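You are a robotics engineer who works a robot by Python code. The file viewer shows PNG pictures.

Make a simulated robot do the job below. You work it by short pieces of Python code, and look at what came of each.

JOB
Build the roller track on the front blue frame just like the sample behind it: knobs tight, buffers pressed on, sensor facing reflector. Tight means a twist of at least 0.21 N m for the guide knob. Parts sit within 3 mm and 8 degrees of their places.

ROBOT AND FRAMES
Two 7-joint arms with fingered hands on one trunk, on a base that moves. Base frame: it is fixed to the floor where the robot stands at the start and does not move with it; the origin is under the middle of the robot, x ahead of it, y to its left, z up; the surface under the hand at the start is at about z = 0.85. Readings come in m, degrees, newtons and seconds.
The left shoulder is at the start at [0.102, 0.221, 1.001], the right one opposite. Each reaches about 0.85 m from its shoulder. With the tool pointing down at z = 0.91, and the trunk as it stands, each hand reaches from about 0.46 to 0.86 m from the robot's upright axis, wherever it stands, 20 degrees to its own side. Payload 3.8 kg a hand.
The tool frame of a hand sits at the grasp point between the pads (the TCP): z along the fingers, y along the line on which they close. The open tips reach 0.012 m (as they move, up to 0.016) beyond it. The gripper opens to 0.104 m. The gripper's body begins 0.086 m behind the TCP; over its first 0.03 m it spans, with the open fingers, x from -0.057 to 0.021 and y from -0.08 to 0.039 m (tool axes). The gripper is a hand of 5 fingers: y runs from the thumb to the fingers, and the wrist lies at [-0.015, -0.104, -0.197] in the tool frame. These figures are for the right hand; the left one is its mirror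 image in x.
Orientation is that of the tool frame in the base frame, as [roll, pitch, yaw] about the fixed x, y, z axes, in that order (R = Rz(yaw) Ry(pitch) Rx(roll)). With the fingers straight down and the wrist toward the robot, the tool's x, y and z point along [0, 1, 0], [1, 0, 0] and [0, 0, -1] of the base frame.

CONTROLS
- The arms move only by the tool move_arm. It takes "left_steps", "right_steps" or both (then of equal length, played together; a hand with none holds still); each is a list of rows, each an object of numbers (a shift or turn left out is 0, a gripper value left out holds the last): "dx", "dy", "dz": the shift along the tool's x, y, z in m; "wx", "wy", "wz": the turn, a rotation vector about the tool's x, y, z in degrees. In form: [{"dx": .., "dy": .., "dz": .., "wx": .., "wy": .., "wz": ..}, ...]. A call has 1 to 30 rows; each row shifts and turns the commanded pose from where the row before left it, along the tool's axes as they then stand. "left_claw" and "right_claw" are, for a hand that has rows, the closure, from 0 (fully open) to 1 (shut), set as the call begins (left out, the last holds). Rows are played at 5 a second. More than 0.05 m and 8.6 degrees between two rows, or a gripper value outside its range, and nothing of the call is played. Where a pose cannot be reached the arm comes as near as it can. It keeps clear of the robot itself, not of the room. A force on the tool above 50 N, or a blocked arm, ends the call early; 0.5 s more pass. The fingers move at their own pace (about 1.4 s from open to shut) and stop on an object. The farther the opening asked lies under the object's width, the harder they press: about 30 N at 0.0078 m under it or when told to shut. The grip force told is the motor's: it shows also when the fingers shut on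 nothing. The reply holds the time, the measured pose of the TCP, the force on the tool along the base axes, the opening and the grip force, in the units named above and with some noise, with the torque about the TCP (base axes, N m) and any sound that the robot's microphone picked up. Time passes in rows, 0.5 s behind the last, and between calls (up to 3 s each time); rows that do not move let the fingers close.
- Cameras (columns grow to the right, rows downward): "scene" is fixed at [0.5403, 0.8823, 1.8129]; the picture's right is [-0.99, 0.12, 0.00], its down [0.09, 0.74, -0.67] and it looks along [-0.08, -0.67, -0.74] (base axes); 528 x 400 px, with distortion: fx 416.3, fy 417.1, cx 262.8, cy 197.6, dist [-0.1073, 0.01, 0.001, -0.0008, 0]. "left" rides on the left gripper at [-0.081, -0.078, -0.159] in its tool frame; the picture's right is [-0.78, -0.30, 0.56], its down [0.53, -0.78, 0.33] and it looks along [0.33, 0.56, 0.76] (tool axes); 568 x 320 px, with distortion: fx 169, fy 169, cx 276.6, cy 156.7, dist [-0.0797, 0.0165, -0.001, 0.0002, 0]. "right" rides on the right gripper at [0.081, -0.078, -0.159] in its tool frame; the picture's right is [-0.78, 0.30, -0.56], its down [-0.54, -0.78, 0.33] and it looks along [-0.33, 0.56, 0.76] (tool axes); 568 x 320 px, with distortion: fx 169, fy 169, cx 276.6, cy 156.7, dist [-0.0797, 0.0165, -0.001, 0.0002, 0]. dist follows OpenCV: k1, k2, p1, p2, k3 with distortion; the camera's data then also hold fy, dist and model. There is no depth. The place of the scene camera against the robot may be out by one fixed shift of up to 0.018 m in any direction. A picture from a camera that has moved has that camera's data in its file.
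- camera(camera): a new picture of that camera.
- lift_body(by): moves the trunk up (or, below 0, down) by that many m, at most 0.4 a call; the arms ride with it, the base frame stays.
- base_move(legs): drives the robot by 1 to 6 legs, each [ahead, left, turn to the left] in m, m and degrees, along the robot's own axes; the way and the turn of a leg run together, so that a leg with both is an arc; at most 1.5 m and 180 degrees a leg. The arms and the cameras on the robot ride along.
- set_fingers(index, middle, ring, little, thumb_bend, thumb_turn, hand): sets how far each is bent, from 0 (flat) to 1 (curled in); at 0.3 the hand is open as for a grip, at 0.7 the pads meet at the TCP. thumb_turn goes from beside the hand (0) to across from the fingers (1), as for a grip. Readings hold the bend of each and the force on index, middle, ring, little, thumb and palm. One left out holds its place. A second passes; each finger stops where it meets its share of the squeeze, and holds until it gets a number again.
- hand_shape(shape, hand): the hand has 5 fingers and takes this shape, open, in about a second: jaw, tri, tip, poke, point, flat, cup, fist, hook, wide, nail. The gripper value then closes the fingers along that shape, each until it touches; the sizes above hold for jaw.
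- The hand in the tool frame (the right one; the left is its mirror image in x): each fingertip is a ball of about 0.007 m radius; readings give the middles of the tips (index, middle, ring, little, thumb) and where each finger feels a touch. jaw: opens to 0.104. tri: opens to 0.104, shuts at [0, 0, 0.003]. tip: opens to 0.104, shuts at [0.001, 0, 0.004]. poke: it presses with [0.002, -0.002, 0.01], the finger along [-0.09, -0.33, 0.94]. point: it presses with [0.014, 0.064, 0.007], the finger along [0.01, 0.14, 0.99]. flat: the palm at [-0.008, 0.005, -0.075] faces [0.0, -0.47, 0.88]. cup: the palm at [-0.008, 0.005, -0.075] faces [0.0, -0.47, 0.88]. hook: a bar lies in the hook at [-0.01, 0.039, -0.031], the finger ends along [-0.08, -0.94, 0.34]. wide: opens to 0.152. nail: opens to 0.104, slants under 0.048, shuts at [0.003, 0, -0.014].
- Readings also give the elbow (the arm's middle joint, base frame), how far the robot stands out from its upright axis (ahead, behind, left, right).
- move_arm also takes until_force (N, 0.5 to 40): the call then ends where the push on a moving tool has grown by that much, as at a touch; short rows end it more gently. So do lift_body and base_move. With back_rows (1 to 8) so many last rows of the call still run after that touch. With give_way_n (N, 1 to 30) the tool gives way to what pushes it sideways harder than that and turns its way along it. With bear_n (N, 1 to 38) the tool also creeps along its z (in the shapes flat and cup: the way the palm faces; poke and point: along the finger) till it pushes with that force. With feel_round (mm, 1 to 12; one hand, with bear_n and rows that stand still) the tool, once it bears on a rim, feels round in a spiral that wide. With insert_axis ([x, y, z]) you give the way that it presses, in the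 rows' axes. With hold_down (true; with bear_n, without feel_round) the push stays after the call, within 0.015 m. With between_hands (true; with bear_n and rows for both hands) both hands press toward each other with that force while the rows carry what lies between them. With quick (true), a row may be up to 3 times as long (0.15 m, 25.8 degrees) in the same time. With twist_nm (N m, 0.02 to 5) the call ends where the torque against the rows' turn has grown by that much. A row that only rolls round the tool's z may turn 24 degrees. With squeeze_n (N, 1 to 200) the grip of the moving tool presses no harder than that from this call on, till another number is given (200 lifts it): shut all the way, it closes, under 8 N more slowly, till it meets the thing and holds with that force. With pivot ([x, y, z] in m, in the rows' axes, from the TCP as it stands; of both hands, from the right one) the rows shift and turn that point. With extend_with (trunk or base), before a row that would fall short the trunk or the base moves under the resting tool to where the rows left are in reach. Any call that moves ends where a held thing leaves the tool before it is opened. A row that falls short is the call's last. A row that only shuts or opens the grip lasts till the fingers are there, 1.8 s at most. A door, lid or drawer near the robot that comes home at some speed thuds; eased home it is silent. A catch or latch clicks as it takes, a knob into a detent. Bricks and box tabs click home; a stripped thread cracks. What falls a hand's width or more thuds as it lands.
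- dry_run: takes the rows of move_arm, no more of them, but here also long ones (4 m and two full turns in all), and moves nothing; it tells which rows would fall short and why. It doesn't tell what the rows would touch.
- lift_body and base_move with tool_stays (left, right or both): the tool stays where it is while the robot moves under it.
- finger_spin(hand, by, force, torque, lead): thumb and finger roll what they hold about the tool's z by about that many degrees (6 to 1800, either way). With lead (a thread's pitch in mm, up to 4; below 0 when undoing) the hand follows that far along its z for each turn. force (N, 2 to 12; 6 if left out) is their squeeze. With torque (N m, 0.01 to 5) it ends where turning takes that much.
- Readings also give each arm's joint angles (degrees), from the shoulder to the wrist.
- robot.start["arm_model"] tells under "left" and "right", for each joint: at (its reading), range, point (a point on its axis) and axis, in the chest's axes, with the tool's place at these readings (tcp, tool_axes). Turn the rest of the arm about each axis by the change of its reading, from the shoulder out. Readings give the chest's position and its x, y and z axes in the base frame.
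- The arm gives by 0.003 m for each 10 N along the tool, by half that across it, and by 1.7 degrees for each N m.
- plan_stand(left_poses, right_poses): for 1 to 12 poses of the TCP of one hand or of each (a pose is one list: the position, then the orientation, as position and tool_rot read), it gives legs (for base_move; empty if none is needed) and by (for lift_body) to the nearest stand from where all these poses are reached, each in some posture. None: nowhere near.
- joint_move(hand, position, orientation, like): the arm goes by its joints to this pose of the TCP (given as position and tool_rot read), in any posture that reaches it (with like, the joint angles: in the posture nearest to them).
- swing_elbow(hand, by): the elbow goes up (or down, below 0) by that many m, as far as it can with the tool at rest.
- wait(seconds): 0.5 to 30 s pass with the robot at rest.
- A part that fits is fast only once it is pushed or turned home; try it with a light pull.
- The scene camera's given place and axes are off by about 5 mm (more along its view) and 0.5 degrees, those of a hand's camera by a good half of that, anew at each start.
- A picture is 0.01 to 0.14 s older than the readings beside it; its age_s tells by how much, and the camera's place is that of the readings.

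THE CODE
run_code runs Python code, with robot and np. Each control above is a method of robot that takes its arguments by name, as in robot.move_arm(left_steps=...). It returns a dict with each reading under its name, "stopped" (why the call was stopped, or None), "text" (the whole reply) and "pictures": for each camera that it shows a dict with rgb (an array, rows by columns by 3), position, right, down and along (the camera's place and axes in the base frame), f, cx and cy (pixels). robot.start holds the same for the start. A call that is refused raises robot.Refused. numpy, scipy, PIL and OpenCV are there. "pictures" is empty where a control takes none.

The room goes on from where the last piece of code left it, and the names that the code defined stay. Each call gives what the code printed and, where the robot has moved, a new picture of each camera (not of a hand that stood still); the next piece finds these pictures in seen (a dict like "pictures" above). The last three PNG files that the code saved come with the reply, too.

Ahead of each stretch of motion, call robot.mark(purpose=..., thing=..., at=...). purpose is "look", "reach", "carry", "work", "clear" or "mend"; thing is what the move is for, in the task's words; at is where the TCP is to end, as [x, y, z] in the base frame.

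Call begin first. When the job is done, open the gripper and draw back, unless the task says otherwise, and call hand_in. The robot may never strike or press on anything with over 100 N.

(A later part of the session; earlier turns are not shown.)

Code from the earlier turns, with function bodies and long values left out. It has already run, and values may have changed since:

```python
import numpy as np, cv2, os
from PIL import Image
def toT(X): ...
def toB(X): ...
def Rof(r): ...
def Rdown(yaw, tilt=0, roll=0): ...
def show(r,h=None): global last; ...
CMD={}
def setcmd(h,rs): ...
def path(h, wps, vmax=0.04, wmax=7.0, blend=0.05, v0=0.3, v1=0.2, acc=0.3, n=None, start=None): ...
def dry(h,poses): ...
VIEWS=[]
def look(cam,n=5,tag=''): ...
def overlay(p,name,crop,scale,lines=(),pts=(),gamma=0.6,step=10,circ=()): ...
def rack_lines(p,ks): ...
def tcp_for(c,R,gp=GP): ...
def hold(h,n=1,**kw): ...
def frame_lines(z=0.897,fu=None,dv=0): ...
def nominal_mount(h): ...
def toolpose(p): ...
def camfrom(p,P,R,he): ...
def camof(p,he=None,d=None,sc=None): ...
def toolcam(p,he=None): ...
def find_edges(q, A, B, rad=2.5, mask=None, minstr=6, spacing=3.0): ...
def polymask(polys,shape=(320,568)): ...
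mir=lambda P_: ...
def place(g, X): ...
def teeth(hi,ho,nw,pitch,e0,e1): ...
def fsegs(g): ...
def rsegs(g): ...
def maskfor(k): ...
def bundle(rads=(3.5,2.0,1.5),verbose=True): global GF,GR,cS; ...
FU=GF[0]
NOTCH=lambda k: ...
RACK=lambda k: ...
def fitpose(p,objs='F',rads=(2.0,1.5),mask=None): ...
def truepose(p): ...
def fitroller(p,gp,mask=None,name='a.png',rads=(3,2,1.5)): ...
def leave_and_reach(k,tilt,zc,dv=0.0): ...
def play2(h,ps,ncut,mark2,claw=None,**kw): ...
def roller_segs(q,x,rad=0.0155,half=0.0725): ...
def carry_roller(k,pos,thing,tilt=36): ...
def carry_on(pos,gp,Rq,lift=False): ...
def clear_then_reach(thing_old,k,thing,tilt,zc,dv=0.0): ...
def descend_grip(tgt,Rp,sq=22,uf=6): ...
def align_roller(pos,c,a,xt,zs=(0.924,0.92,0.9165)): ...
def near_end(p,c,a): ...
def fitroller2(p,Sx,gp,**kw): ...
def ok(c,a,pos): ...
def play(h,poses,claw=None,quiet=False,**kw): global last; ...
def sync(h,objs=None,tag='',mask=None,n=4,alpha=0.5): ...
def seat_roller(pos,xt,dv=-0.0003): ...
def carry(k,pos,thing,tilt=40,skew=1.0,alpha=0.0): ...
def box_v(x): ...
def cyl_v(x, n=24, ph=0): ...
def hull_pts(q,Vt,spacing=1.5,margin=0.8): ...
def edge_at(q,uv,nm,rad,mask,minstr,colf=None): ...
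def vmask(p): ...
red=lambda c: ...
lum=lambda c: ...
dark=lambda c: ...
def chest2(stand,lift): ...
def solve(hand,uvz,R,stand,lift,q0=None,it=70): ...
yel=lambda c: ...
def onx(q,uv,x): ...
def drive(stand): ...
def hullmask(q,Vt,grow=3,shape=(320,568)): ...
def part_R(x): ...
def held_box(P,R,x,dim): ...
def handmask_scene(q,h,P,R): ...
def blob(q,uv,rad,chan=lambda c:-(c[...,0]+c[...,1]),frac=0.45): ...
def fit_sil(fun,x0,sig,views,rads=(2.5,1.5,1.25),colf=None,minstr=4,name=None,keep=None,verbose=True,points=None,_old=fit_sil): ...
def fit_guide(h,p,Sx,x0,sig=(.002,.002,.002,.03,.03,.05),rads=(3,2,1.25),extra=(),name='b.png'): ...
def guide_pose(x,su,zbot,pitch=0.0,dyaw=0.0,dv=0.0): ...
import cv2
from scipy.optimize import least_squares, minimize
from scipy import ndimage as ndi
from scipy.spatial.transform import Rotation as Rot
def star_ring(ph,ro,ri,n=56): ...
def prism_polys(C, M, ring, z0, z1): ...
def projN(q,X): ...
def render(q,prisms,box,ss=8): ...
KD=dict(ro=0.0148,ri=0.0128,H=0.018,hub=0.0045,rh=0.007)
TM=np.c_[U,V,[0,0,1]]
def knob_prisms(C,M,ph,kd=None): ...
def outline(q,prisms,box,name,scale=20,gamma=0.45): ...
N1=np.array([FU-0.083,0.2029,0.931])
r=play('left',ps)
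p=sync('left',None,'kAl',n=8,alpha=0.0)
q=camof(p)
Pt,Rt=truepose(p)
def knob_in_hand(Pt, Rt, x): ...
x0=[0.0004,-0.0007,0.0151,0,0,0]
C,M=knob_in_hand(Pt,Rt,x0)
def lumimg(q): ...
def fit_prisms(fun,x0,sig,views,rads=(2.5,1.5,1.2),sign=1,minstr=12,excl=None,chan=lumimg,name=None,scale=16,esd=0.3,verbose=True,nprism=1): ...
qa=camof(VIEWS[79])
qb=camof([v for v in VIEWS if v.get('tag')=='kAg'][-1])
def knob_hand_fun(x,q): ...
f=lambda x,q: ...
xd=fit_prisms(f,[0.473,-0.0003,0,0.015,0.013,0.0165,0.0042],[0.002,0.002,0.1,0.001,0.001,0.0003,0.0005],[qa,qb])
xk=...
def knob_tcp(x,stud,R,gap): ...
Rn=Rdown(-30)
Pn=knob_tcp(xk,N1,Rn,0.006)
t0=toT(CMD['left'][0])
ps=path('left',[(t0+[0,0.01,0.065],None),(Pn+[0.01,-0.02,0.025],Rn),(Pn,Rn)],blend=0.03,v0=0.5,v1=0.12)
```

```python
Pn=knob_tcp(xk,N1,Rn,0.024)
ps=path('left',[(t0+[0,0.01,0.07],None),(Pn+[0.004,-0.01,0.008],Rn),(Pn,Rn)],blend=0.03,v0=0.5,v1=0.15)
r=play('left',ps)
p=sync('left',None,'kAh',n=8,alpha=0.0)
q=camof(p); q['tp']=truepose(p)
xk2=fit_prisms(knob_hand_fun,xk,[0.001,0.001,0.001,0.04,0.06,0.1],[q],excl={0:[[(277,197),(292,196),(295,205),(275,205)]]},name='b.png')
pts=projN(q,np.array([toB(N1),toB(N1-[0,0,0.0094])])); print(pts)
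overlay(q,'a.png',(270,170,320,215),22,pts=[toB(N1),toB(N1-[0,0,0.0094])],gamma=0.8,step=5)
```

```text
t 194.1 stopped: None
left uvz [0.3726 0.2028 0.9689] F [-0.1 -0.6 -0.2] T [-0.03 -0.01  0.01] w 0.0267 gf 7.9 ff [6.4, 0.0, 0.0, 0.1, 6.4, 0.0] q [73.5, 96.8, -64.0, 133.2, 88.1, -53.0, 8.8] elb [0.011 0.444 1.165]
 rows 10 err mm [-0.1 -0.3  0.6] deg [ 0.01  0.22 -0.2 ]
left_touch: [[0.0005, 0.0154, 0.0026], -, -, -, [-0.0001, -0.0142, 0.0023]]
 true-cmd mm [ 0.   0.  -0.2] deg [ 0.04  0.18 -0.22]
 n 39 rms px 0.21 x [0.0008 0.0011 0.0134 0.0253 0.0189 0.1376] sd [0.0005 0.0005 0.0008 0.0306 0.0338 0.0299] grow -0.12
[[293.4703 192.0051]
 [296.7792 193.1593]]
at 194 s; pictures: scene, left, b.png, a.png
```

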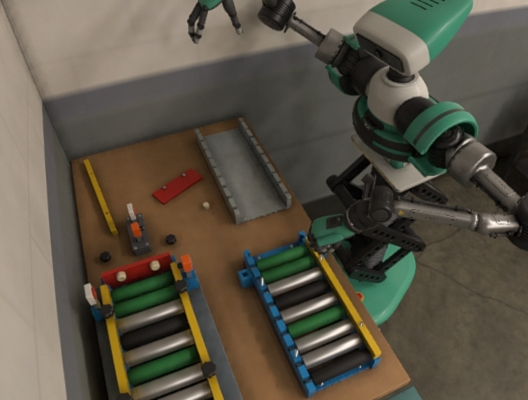

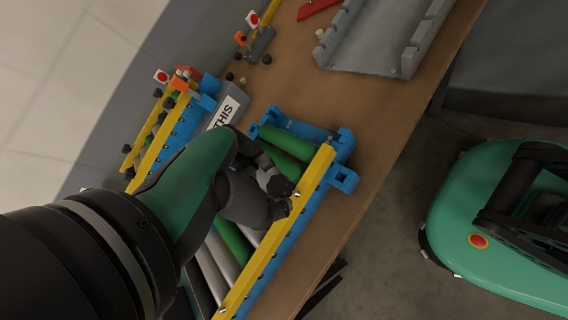

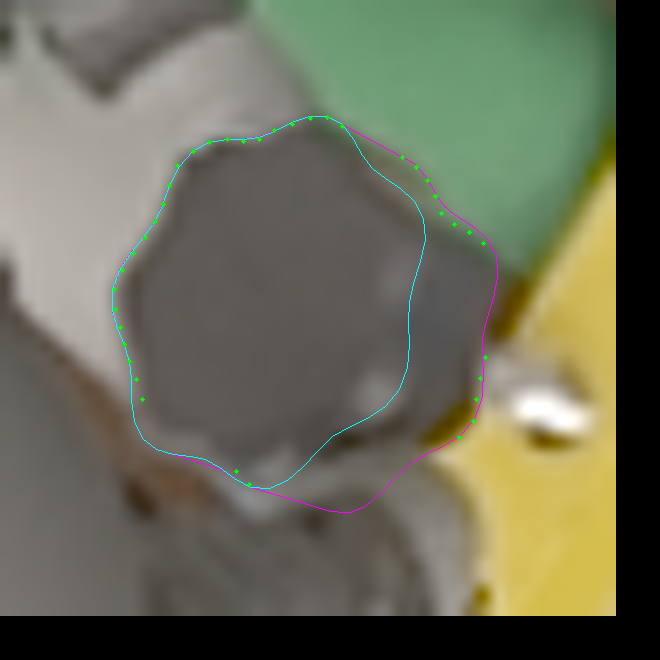

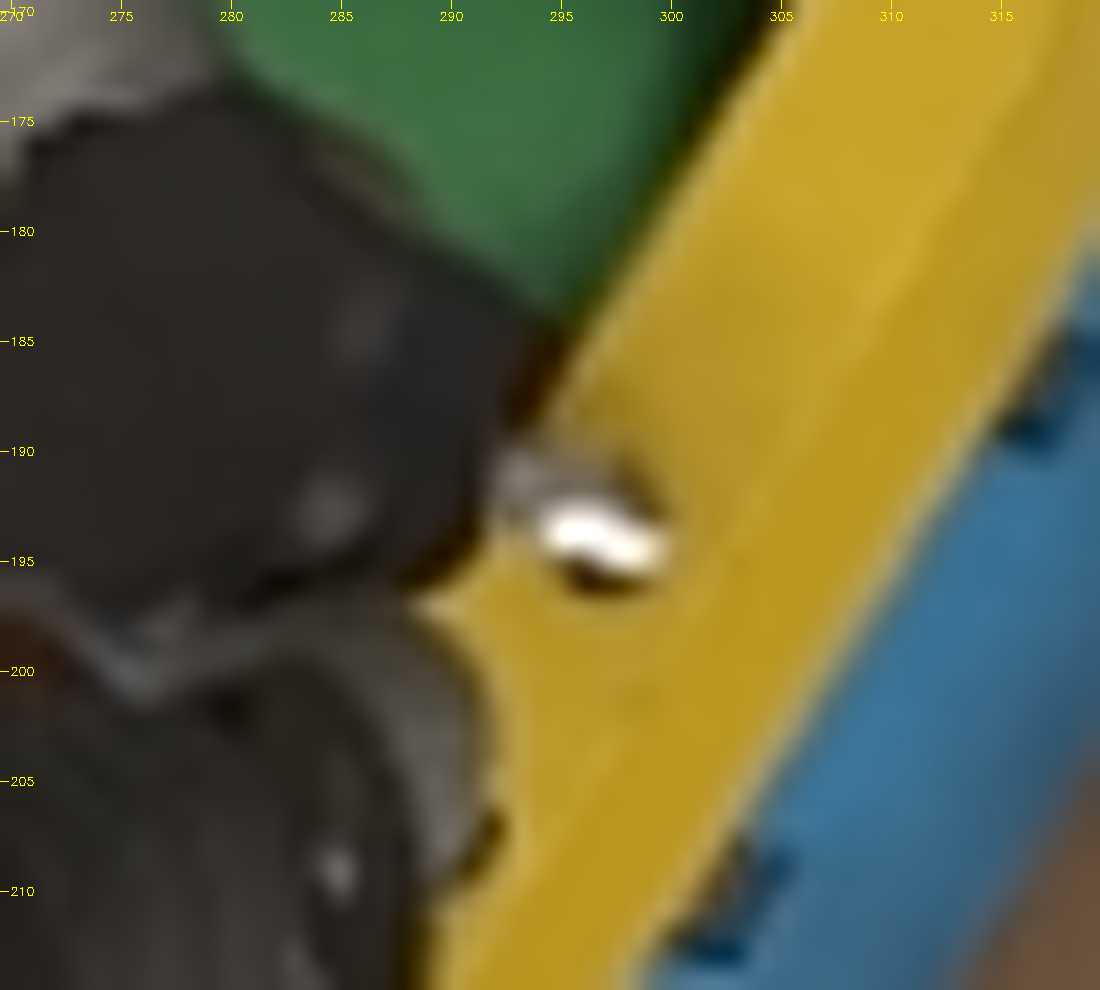

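```python
xk=(np.array(xk)+np.array(xk2))/2
Pn=knob_tcp(xk,N1,Rn,0.0)
ps=[(toB(Pn+[0,0,g]),Rn) for g in [0.018,0.012,0.007,0.004,0.002,0.0005,-0.001,-0.0025,-0.004,-0.0055]]
r=play('left',ps,until_force=2.5)
print(r['text'][:200]); print(Pn)
p=sync('left',None,'kAc',n=8,alpha=0.0)
q=camof(p); q['tp']=truepose(p)
EXK={0:[[(277,197),(292,196),(295,205),(275,205)]]}
xk3=fit_prisms(knob_hand_fun,xk,[0.001,0.001,0.001,0.04,0.06,0.1],[q],excl=EXK,name='b.png')
C,M=knob_in_hand(*q['tp'],xk3); print('bottom - stud top mm',np.round((toT(C)-N1)*1000,1), toT(M[:,2]))
```

```text
t 196.8 stopped: stopped in row 10 (left hand): the force on the tool changed by as much as was asked; the commanded pose now lies on the row's line, as far along as the tool got
left uvz [0.3723 0.2024 0.9408] F [-0.4 -0.9 -0.5] T [-0.01 -0.01 -0.01] w 0.0261 gf 7.8 ff [7.2, 0.1, 0.0, 0.0, 6.1, 0.0] q [70.6, 96.6, -66.4, 133.2, 84.2, -49.0, 9.6] elb [0.014 0.443 1.167]
 rows 10 err mm [-0.2 -0.5  0. ] deg [ 0.01  0.22 -0.1 ]
left_touch: [[-0.0003, 0.0151, 0.0024], -, -, -, [-0.0003, -0.0145, 0.0006]]
clock: 196.8
left_position: [0.3057, 0.2935, 0.9408]
left_tool_rot: [-179.8, 0.1, 75.2]
left_force: [-0.1, -1.0, -0.5]
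left_ft_torque: [-0.01, -0.01, -0.01]
left_grip_width: 0.0261
left_grasp_force: 7
[0.3725 0.2029 0.9444]
 true-cmd mm [ 0.8 -1.   1. ] deg [-0.02  0.2  -0.1 ]
 n 45 rms px 0.15 x [0.0003 0.0013 0.0135 0.018  0.0059 0.1376] sd [0.0005 0.0005 0.0008 0.0303 0.0315 0.0288] grow -0.03
bottom - stud top mm [ 0.9 -1.3 -2.7] [ 0.0161 -0.0138  0.9998]
at 197 s; pictures: scene, left, b.png
```

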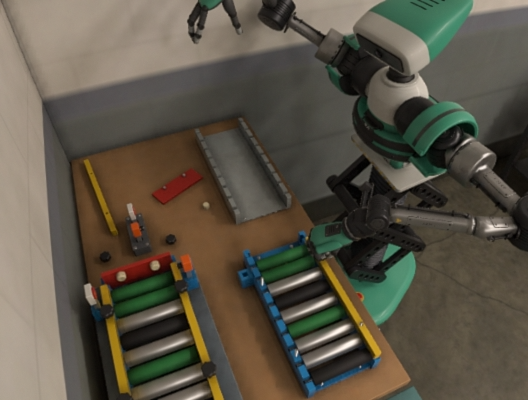

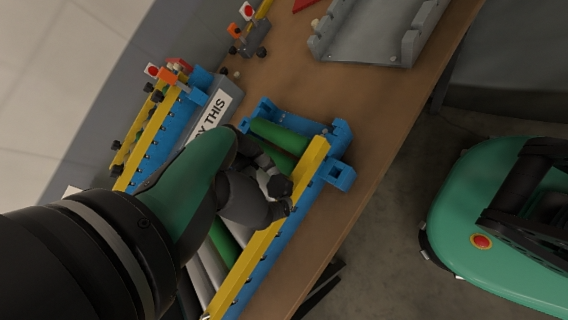

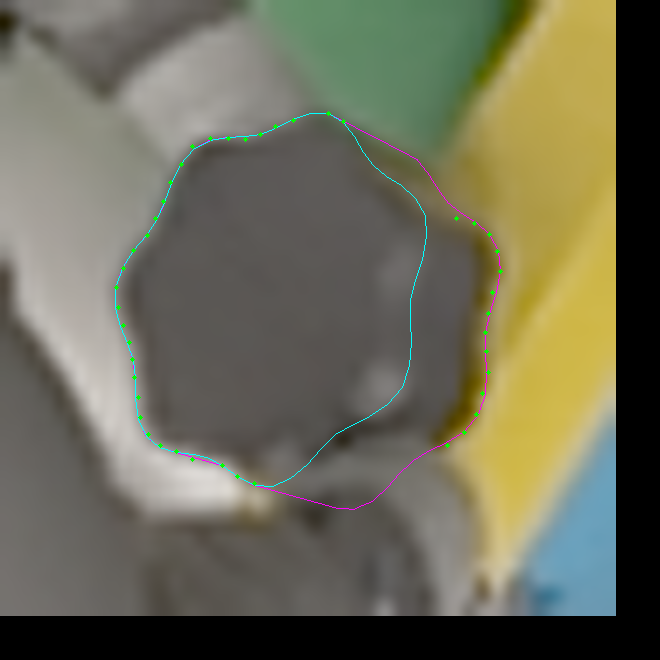

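```python
robot.mark(purpose='work',thing='guide knob A',at=[float(a) for a in toB(N1+[0,0,0.004])])
r=hold('left',3,bear_n=3)
print(r['text'][-500:])
r=robot.finger_spin(hand='left',by=360,force=6,torque=0.15,lead=1.0); last=r
print(r['text'])
```

```text
t 197.6 stopped: None
left uvz [0.373  0.2022 0.9399] F [-0.3 -2.1  4.4] T [-0.05 -0.02 -0.01] w 0.0261 gf 7.9 ff [7.2, 0.1, 0.1, 0.0, 6.4, 0.1] q [70.4, 96.6, -66.5, 133.1, 84.1, -48.7, 9.5] elb [0.014 0.443 1.167]
 rows 3 err mm [ 0.4 -0.8  0. ] deg [-0.04  0.14 -0.1 ]
left_mean force: [0.59, -1.83, 1.33] |left_touch: [[0.0003, 0.0155, 0.0028], -, -, -, [0.0, -0.014, 0.0022]] |right_mean force: [0.03, 0.15, -0.11]
04], [-0.0425, 0.0565, -0.0183], [-0.0003, -0.0589, 0.0017]]
right_joint angles: [127.5, 39.6, -63.6, 80.6, -99.7, 110.3, -142.1]
right_elbow: [0.3256, -0.3856, 1.2821]
left joints allow a turn about the tool's z of: [190.0, -140.0]
trunk travel left (down, up): [-0.229, 0.227]
robot x, y, heading: [-0.0172, -0.077, 15.2]
stands out: [0.576, 0.354, 0.582, 0.465]
chest position: [-0.0074, -0.0769, 1.1573]
chest axes: [[0.9564, 0.2588, -0.1354], [-0.2611, 0.9653, 0.0005], [0.1308, 0.0349, 0.9908]]
clock: 220.0
left_position: [0.3065, 0.2953, 0.9377]
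left_tool_rot: [-179.8, 0.1, 75.2]
left_force: [-0.5, -0.5, 0.9]
left_ft_torque: [-0.02, 0.0, 0.02]
left_grip_width: 0.0354
left_grasp_force: 0.0
left_shape: tip
left_bend: [0.56, 0.95, 0.97, 0.98, 0.56, 1.0]
left_finger forces: [0.0, 0.0, 0.0, 0.1, 0.0, 0.1]
left_fingertips: [[0.0001, 0.0255, 0.0028], [0.0084, -0.0024, -0.0511], [0.0249, -0.0059, -0.0579], [0.0373, -0.0071, -0.0642], [-0.0003, -0.0248, 0.0022]]
left_joint angles: [70.3, 96.6, -66.7, 133.0, 83.8, -48.5, 9.5]
left_elbow: [-0.1037, 0.4307, 1.1674]
right_position: [0.5198, -0.1456, 1.3293]
right_tool_rot: [179.9, 0.0, 105.0]
right_force: [0.5, 0.4, 0.4]
right_ft_torque: [-0.01, 0.03, -0.03]
right_grip_width: 0.104
right_grasp_force: 0.0
right_shape: jaw
right_bend: [0.3, 0.3, 0.3, 0.3, 0.3, 0.97]
right_finger forces: [0.1, 0.0, 0.0, 0.0, 0.1, 0.1]
right_fingertips: [[0.0066, 0.0587, 0.0026], [-0.0114, 0.0589, 0.0036], [-0.0281, 0.0587, 0.0004], [-0.0425, 0.0565, -0.0183], [-0.0003, -0.0589, 0.0017]]
right_joint angles: [127.5, 39.6, -63.6, 80.6, -99.7, 110.3, -142.1]
right_elbow: [0.3256, -0.3856, 1.2821]
trunk travel left (down, up): [-0.229, 0.227]
robot x, y, heading: [-0.0172, -0.0769, 15.2]
stands out: [0.577, 0.354, 0.583, 0.465]
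chest position: [-0.0066, -0.0769, 1.1566]
chest axes: [[0.9563, 0.2587, -0.136], [-0.2611, 0.9653, 0.0], [0.1312, 0.0355, 0.9907]]
fingers rolled: 359.0
strokes: 11
at 220 s; pictures: scene, left
```

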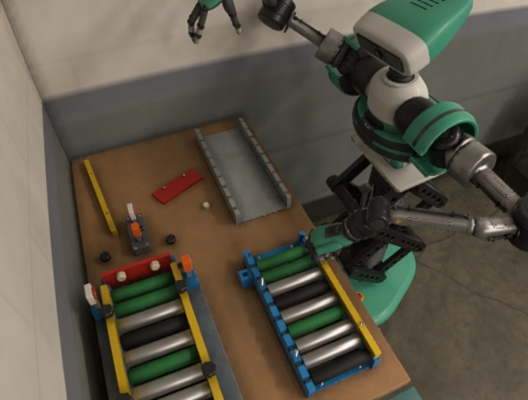

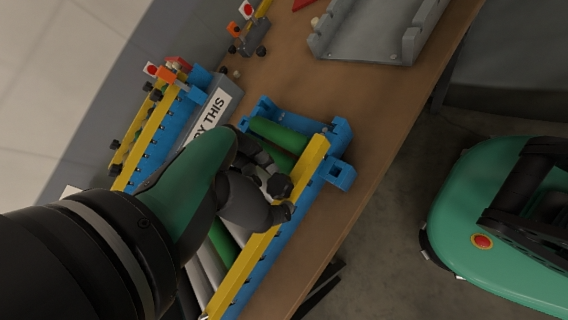

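```python
setcmd('left',[r])
p=sync('left',None,'kAs1',n=12,alpha=0.0)
q=camof(p); q['tp']=truepose(p); print(toT(q['tp'][0]))
def knob_on(stud):
    return lambda x,q: knob_prisms(toB(np.array([stud[0]+x[0],stud[1]+x[1],x[2]])),TM,x[3])
def fit_knob_on(stud,views,z0,name='b.png',excl=None,sxy=0.0005):
    best=None
    for ph in np.arange(0,2*np.pi/7,2*np.pi/7/6):
        q=views[0]; pr=knob_on(stud)([0,0,z0,ph],q); allp=projN(q,np.vstack(pr[0]))
        box=(int(allp[:,0].min())-3,int(allp[:,1].min())-3,int(allp[:,0].max())+4,int(allp[:,1].max())+4)
        m=cv2.resize(render(q,pr,box,8).astype(np.float32)/255,None,fx=1/8,fy=1/8,interpolation=cv2.INTER_AREA)
        Lm=np.minimum(lumimg(q)[box[1]:box[3],box[0]:box[2]],70)
        c=-np.corrcoef(m.ravel(),Lm.ravel())[0,1]
        if best is None or c>best[0]: best=(c,ph)
    return fit_prisms(knob_on(stud),[0,0,z0,best[1]],[sxy,sxy,0.004,0.3],views,excl=excl,name=name)
xs=fit_knob_on(N1,[q],0.9255)
qc=camof([v for v in VIEWS if v.get('tag')=='kAc'][-1])
xs0=fit_knob_on(N1,[qc],0.9275,name='a.png',excl=EXK)
```

```text
true-cmd mm [ 0.2 -0.4  0.5] deg [ 0.02  0.01 -0.  ]
[0.3738 0.2036 0.9382]
 n 59 rms px 0.12 x [ 0.0003 -0.001   0.9277  0.1658] sd [0.0006 0.0002 0.0009 0.0225] grow -0.12
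 n 44 rms px 0.14 x [ 0.0004 -0.0016  0.9293  0.4977] sd [0.0006 0.0002 0.001  0.0263] grow -0.12
at 220 s; pictures: b.png, a.png
```

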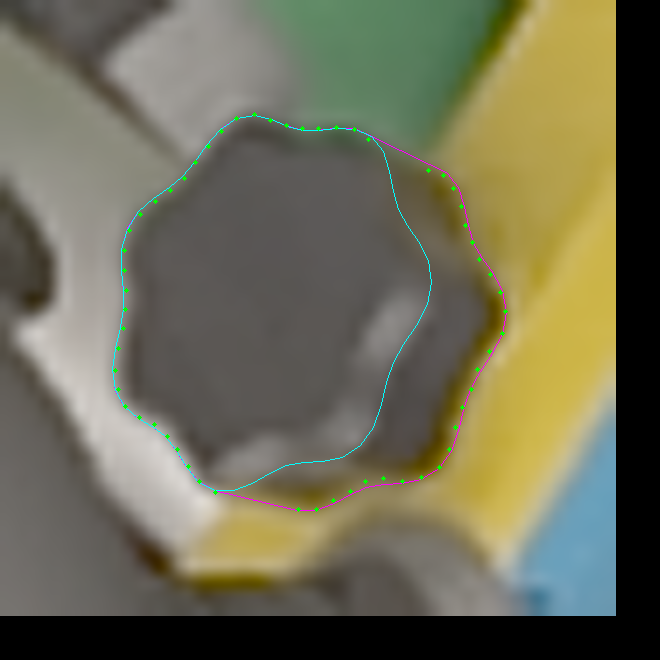

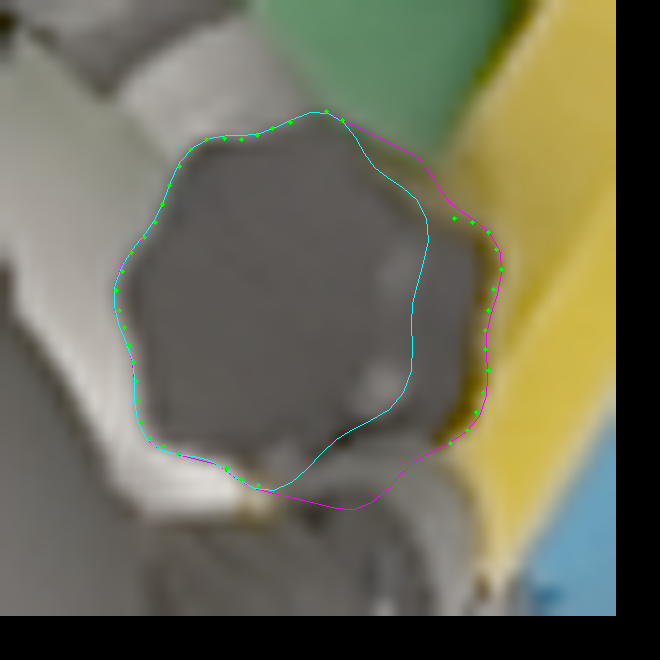

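```python
def spin(h,by,lead=1.0,torque=0.3,force=6):
    global last
    r=robot.finger_spin(hand=h,by=by,force=force,torque=torque,lead=lead); last=r
    show(r,h); print({k:v for k,v in r.items() if not k.startswith(('left','right','chest','text','pictures','stands','robot x','trunk'))})
    setcmd(h,[r]); return r
r=spin('left',900,lead=1.0)
p=sync('left',None,'kAs2',n=12,alpha=0.0)
q=camof(p); q['tp']=truepose(p); print(toT(q['tp'][0]))
xs=fit_knob_on(N1,[q],0.9245)
```

```text
t 277.8 stopped: None
left uvz [0.3795 0.2014 0.9363] F [0.4 0.2 0.9] T [-0.01  0.   -0.01] w 0.0353 gf 0.0 ff [0.0, 0.0, 0.1, 0.0, 0.0, 0.0] q [57.6, 63.1, -42.6, 97.9, 112.1, -101.8, -85.3] elb [0.143 0.401 1.074]
{'stopped': None, 'clock': 277.8, 'fingers rolled': 900.0, 'strokes': 24}
 true-cmd mm [ 0.3 -0.2  0. ] deg [ 0.    0.06 -0.03]
[0.3798 0.2012 0.9363]
 n 28 rms px 0.14 x [-0.0006 -0.0003  0.9269  0.2843] sd [0.0003 0.0006 0.0009 0.0323] grow -0.1
at 278 s; pictures: scene, left, b.png
```

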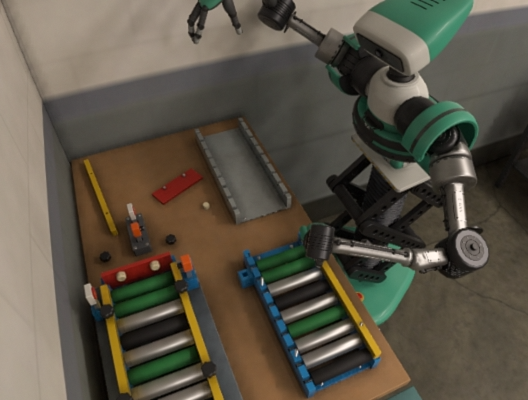

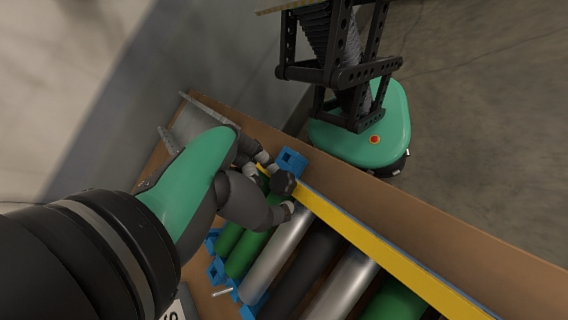

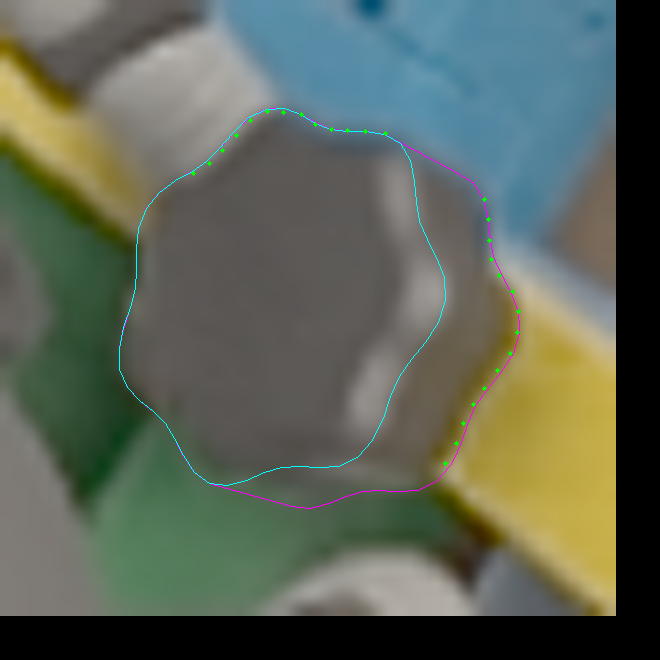

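```python
print(r['text'][:1300]); print(r['text'][-300:])
Pt,Rt=q['tp']; print('yaw',np.degrees(np.arctan2(toT(Rt[:,1])[1],toT(Rt[:,1])[0])), 'stud in tool',Rt.T@(toB(N1)-Pt))
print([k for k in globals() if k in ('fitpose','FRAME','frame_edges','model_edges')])
overlay(q,'a.png',(230,120,350,250),8,gamma=0.7,step=10)
Sx=look('scene',8)
overlay(camof(Sx),'c.png',(290,225,350,285),16,gamma=0.6,step=5)
```

```text
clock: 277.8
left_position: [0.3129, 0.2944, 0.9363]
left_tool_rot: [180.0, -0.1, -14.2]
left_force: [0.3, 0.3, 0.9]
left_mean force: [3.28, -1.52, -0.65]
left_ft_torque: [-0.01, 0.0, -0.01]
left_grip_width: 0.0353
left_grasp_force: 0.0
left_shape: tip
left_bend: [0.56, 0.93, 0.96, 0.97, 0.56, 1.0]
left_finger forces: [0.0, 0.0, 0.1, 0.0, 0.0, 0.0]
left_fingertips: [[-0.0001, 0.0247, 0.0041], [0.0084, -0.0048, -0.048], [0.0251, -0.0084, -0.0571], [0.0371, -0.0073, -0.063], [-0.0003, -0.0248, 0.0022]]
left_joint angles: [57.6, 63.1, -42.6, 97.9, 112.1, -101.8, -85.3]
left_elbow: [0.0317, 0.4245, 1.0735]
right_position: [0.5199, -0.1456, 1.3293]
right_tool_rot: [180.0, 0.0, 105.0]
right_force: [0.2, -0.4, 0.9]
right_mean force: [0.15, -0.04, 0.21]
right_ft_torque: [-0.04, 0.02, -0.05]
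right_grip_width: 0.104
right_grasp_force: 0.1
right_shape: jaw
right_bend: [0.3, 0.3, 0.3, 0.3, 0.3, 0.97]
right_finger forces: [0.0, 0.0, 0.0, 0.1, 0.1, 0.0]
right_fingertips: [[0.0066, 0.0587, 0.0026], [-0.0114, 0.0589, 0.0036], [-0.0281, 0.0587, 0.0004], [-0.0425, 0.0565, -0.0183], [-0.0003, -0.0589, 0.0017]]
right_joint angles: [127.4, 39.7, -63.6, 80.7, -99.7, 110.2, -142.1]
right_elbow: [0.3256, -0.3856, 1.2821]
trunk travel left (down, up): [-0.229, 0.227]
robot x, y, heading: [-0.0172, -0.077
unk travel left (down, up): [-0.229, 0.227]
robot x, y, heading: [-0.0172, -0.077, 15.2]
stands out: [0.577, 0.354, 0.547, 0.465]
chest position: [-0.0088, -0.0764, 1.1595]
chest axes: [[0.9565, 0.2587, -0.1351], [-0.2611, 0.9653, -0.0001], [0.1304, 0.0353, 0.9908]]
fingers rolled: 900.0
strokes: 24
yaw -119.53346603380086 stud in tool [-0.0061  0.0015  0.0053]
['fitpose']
at 278 s; pictures: a.png, c.png
```

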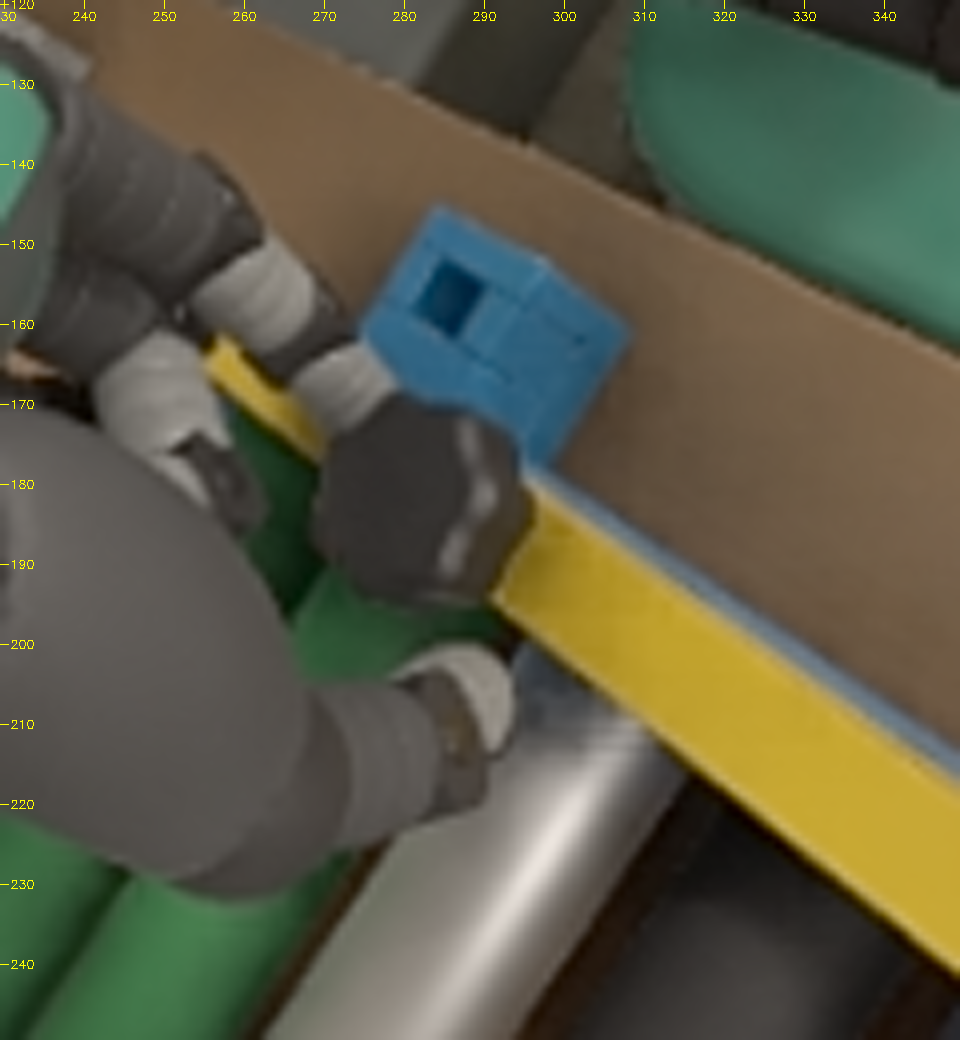

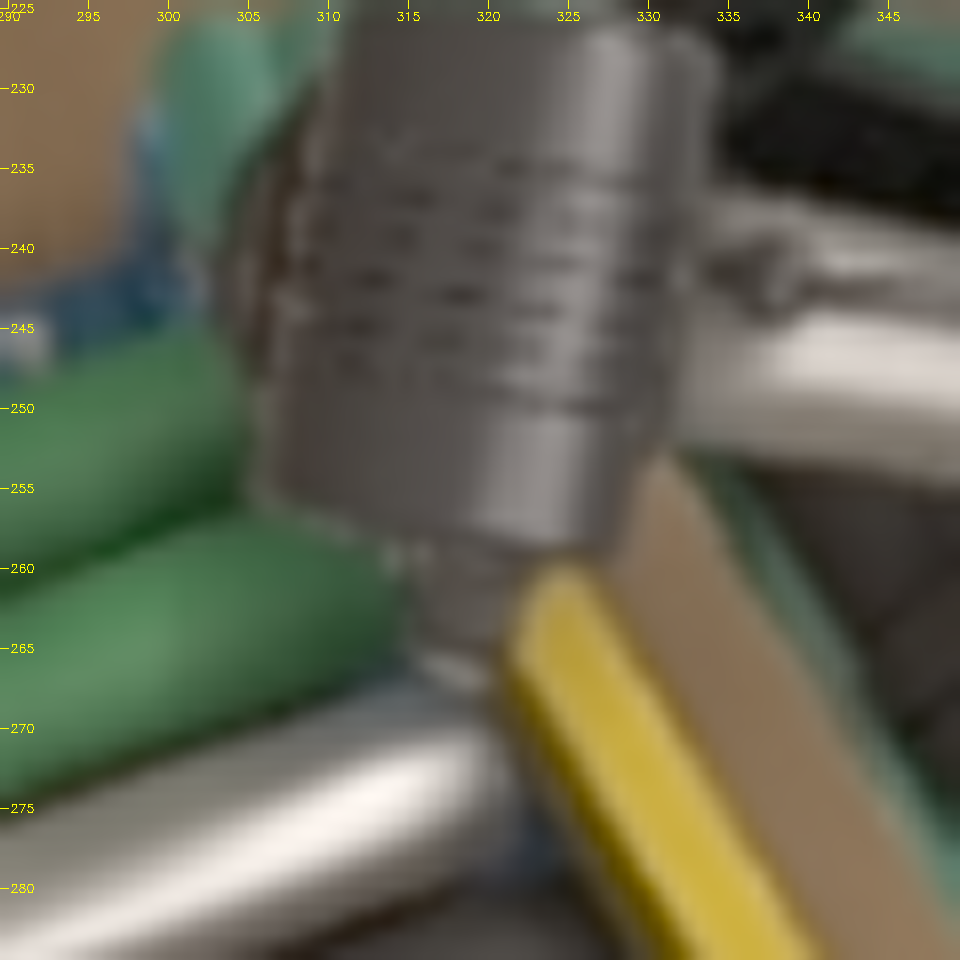

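```python
N1=np.array([0.3733,0.2022,0.931])
robot.mark(purpose='work',thing='guide knob A',at=[float(a) for a in toB(N1+[0,0,0.007])])
Pc=np.array([N1[0],N1[1],0.9385])
ps=path('left',[(Pc,Rdown(-60)),(Pc,Rdown(-25))],wmax=8.4,v0=0.5,v1=0.3,acc=0.5)
print(len(ps)); dry('left',ps)
r=play('left',ps,claw=0.56)
p=sync('left',None,'kAs3',n=12,alpha=0.5)
q=camof(p); q['tp']=truepose(p); print(toT(q['tp'][0]))
q2=camof([v for v in VIEWS if v.get('tag')=='kAs2'][-1])
xs=fit_knob_on(N1,[q,q2],0.9255,sxy=0.002)
Sx=look('scene',10)
overlay(camof(Sx),'c.png',(300,235,340,275),22,gamma=0.6,step=5)
```

```text
13
t 280.9 stopped: None
left uvz [0.374  0.2014 0.9393] F [-0.8 -0.4  0.9] T [-0.01  0.01  0.  ] w 0.0446 gf 0.2 ff [0.0, 0.0, 0.0, 0.0, 0.0, 0.0] q [42.0, 99.9, -39.8, 134.9, 80.7, -45.0, 19.4] elb [0.014 0.438 1.19 ]
 rows 13 err mm [ 0.7 -0.8  0.8] deg [-0.19  0.31 -0.2 ]
 true-cmd mm [ 0.6 -0.3  0.6] deg [-0.16  0.27 -0.13]
[0.3739 0.2019 0.9391]
 n 79 rms px 0.39 x [ 0.0006 -0.0005  0.926   0.2807] sd [0.0002 0.0001 0.0002 0.0242] grow -0.09
at 281 s; pictures: scene, left, b.png, c.png
```

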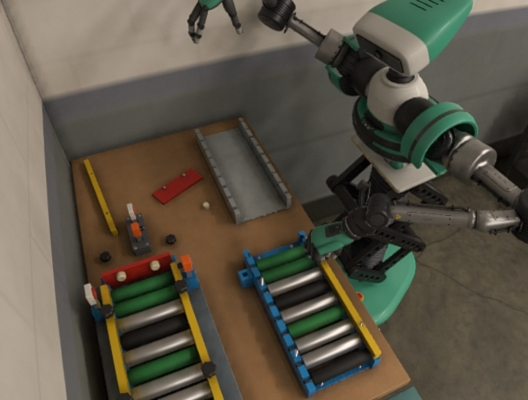

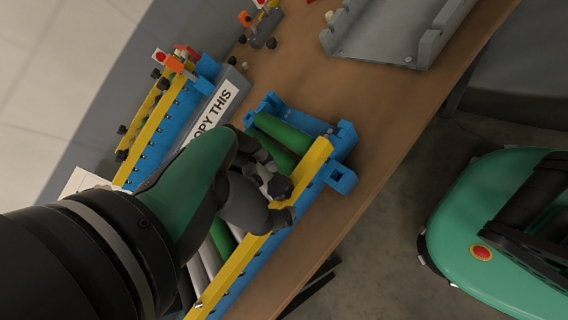

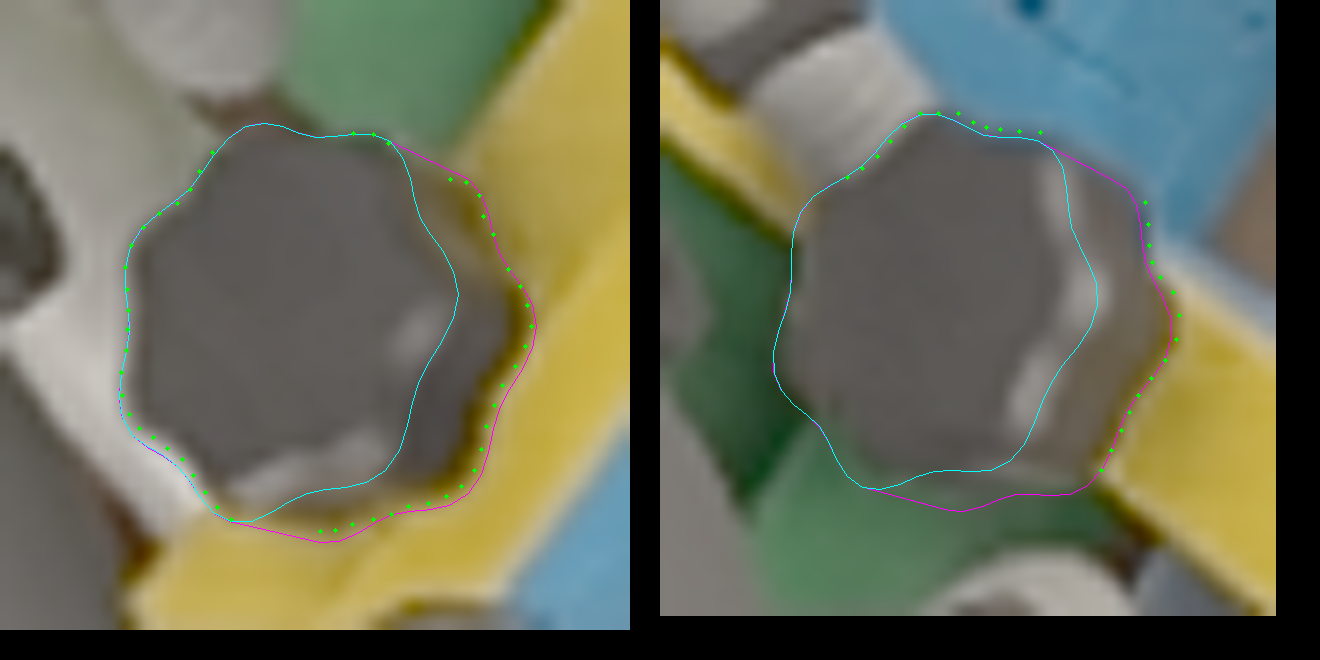

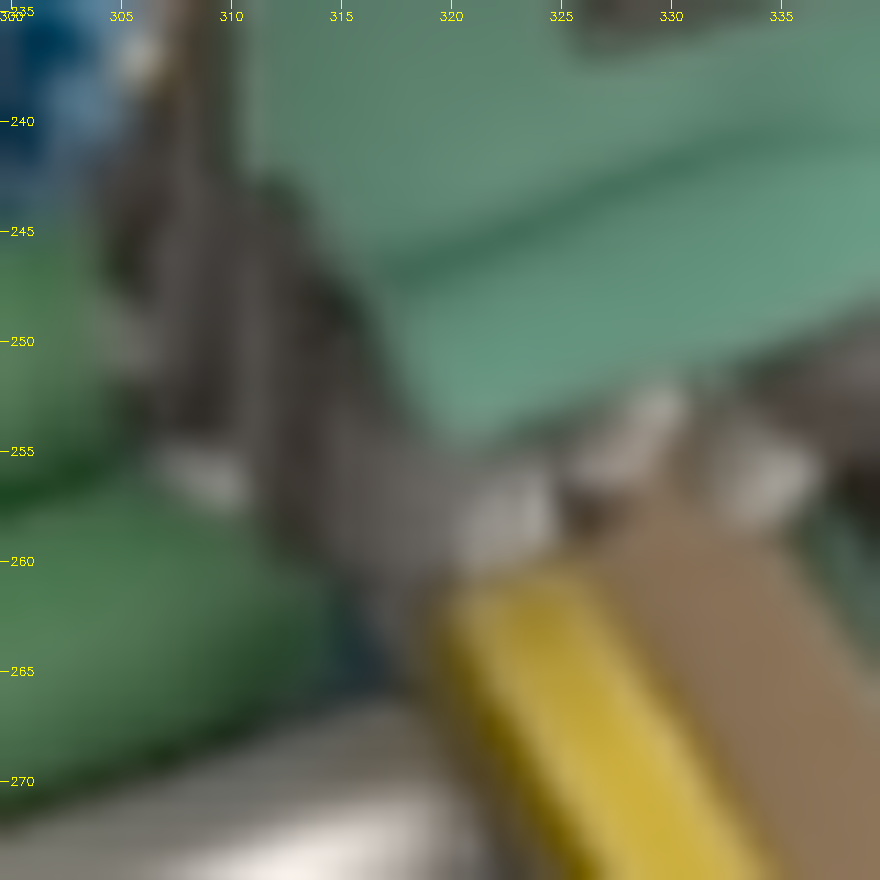

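```python
def guide_prism(x):
    # x: u,v,yaw,zbot,w,h
    n=24; L=0.177; w=x[4]/2
    ring=np.array([(w,t) for t in np.linspace(-L,L,40)]+[(t,L) for t in np.linspace(w,-w,6)[1:-1]]+[(-w,t) for t in np.linspace(L,-L,40)]+[(t,-L) for t in np.linspace(-w,w,6)[1:-1]])
    M=TM@Rot.from_rotvec([0,0,x[2]]).as_matrix()
    return [prism_polys(toB(np.array([x[0],x[1],x[3]])),M,ring,0,x[5])]
def yelc(q):
    im=q['f32']; return (im[...,0]+im[...,1])/2-im[...,2]
gp=guide_prism([0.3737,0.3029,0,0.8992,0.0148,0.0224])
im=outline(q,gp,(230,125,350,275),'a.png',scale=8,gamma=0.8)
im=outline(q2,gp,(240,150,400,290),'b.png',scale=8,gamma=0.8)
```

```text
at 281 s; pictures: a.png, b.png
```

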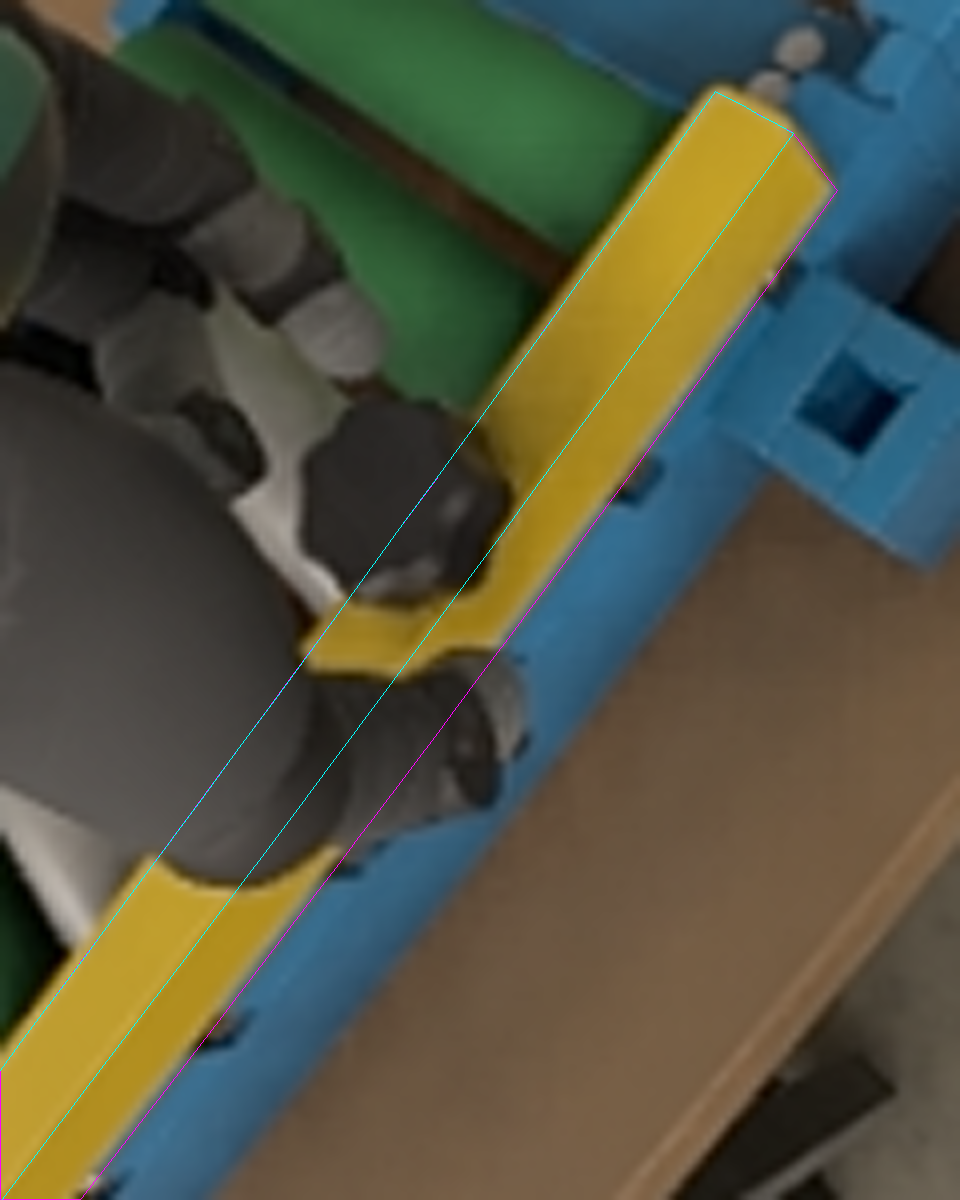

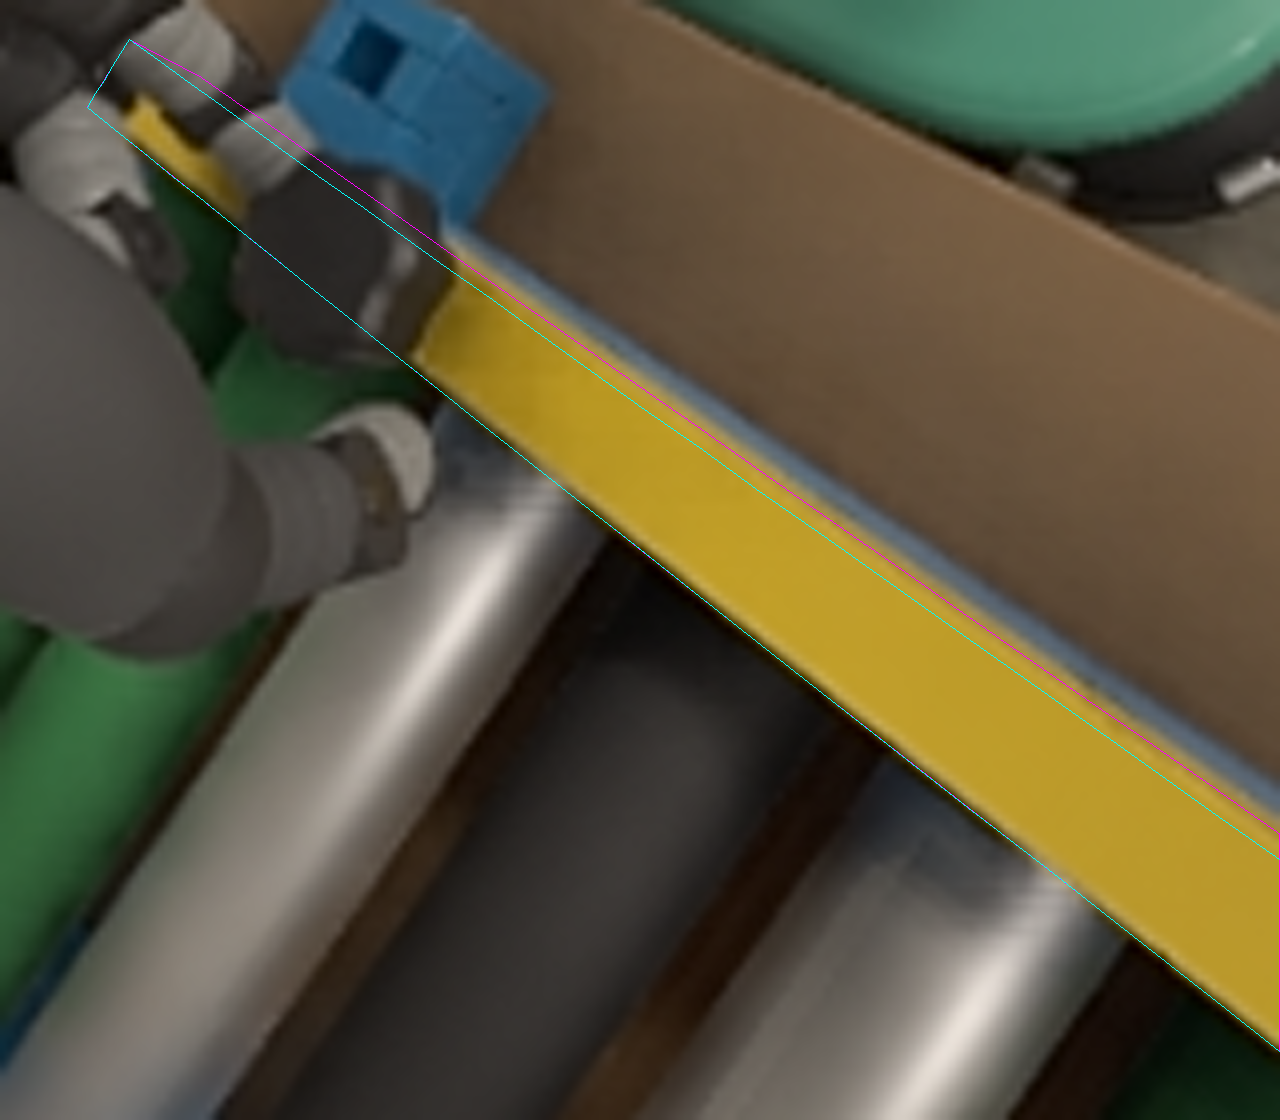

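```python
r=spin('left',1000,lead=1.0,torque=0.1)
p=sync('left',None,'kAs4',n=12,alpha=0.0)
q=camof(p); q['tp']=truepose(p); print(toT(q['tp'][0]))
xs=fit_knob_on(N1,[q],0.9235)
outline(q,gp,(230,125,350,275),'a.png',scale=8,gamma=0.8);
```

```text
t 312.9 stopped: the twist at the wrist rose to the torque asked for
left uvz [0.3739 0.2053 0.9415] F [-0.  -0.5  0. ] T [ 0.01 -0.    0.02] w 0.0316 gf 0.1 ff [0.0, 0.0, 0.0, 0.1, 0.1, 0.0] q [43.6, 93.7, -39.1, 123.0, 109.7, -52.7, -32.6] elb [0.032 0.443 1.163]
{'stopped': 'the twist at the wrist rose to the torque asked for', 'clock': 312.9, 'fingers rolled': 214.0, 'strokes': 8}
 true-cmd mm [ 0.8 -0.9 -0.3] deg [ 0.01 -0.06  0.05]
[0.3747 0.2044 0.9412]
 n 52 rms px 0.19 x [ 0.0001 -0.0008  0.9248  0.269 ] sd [0.0005 0.0002 0.0008 0.0251] grow -0.15
at 313 s; pictures: scene, left, b.png, a.png
```

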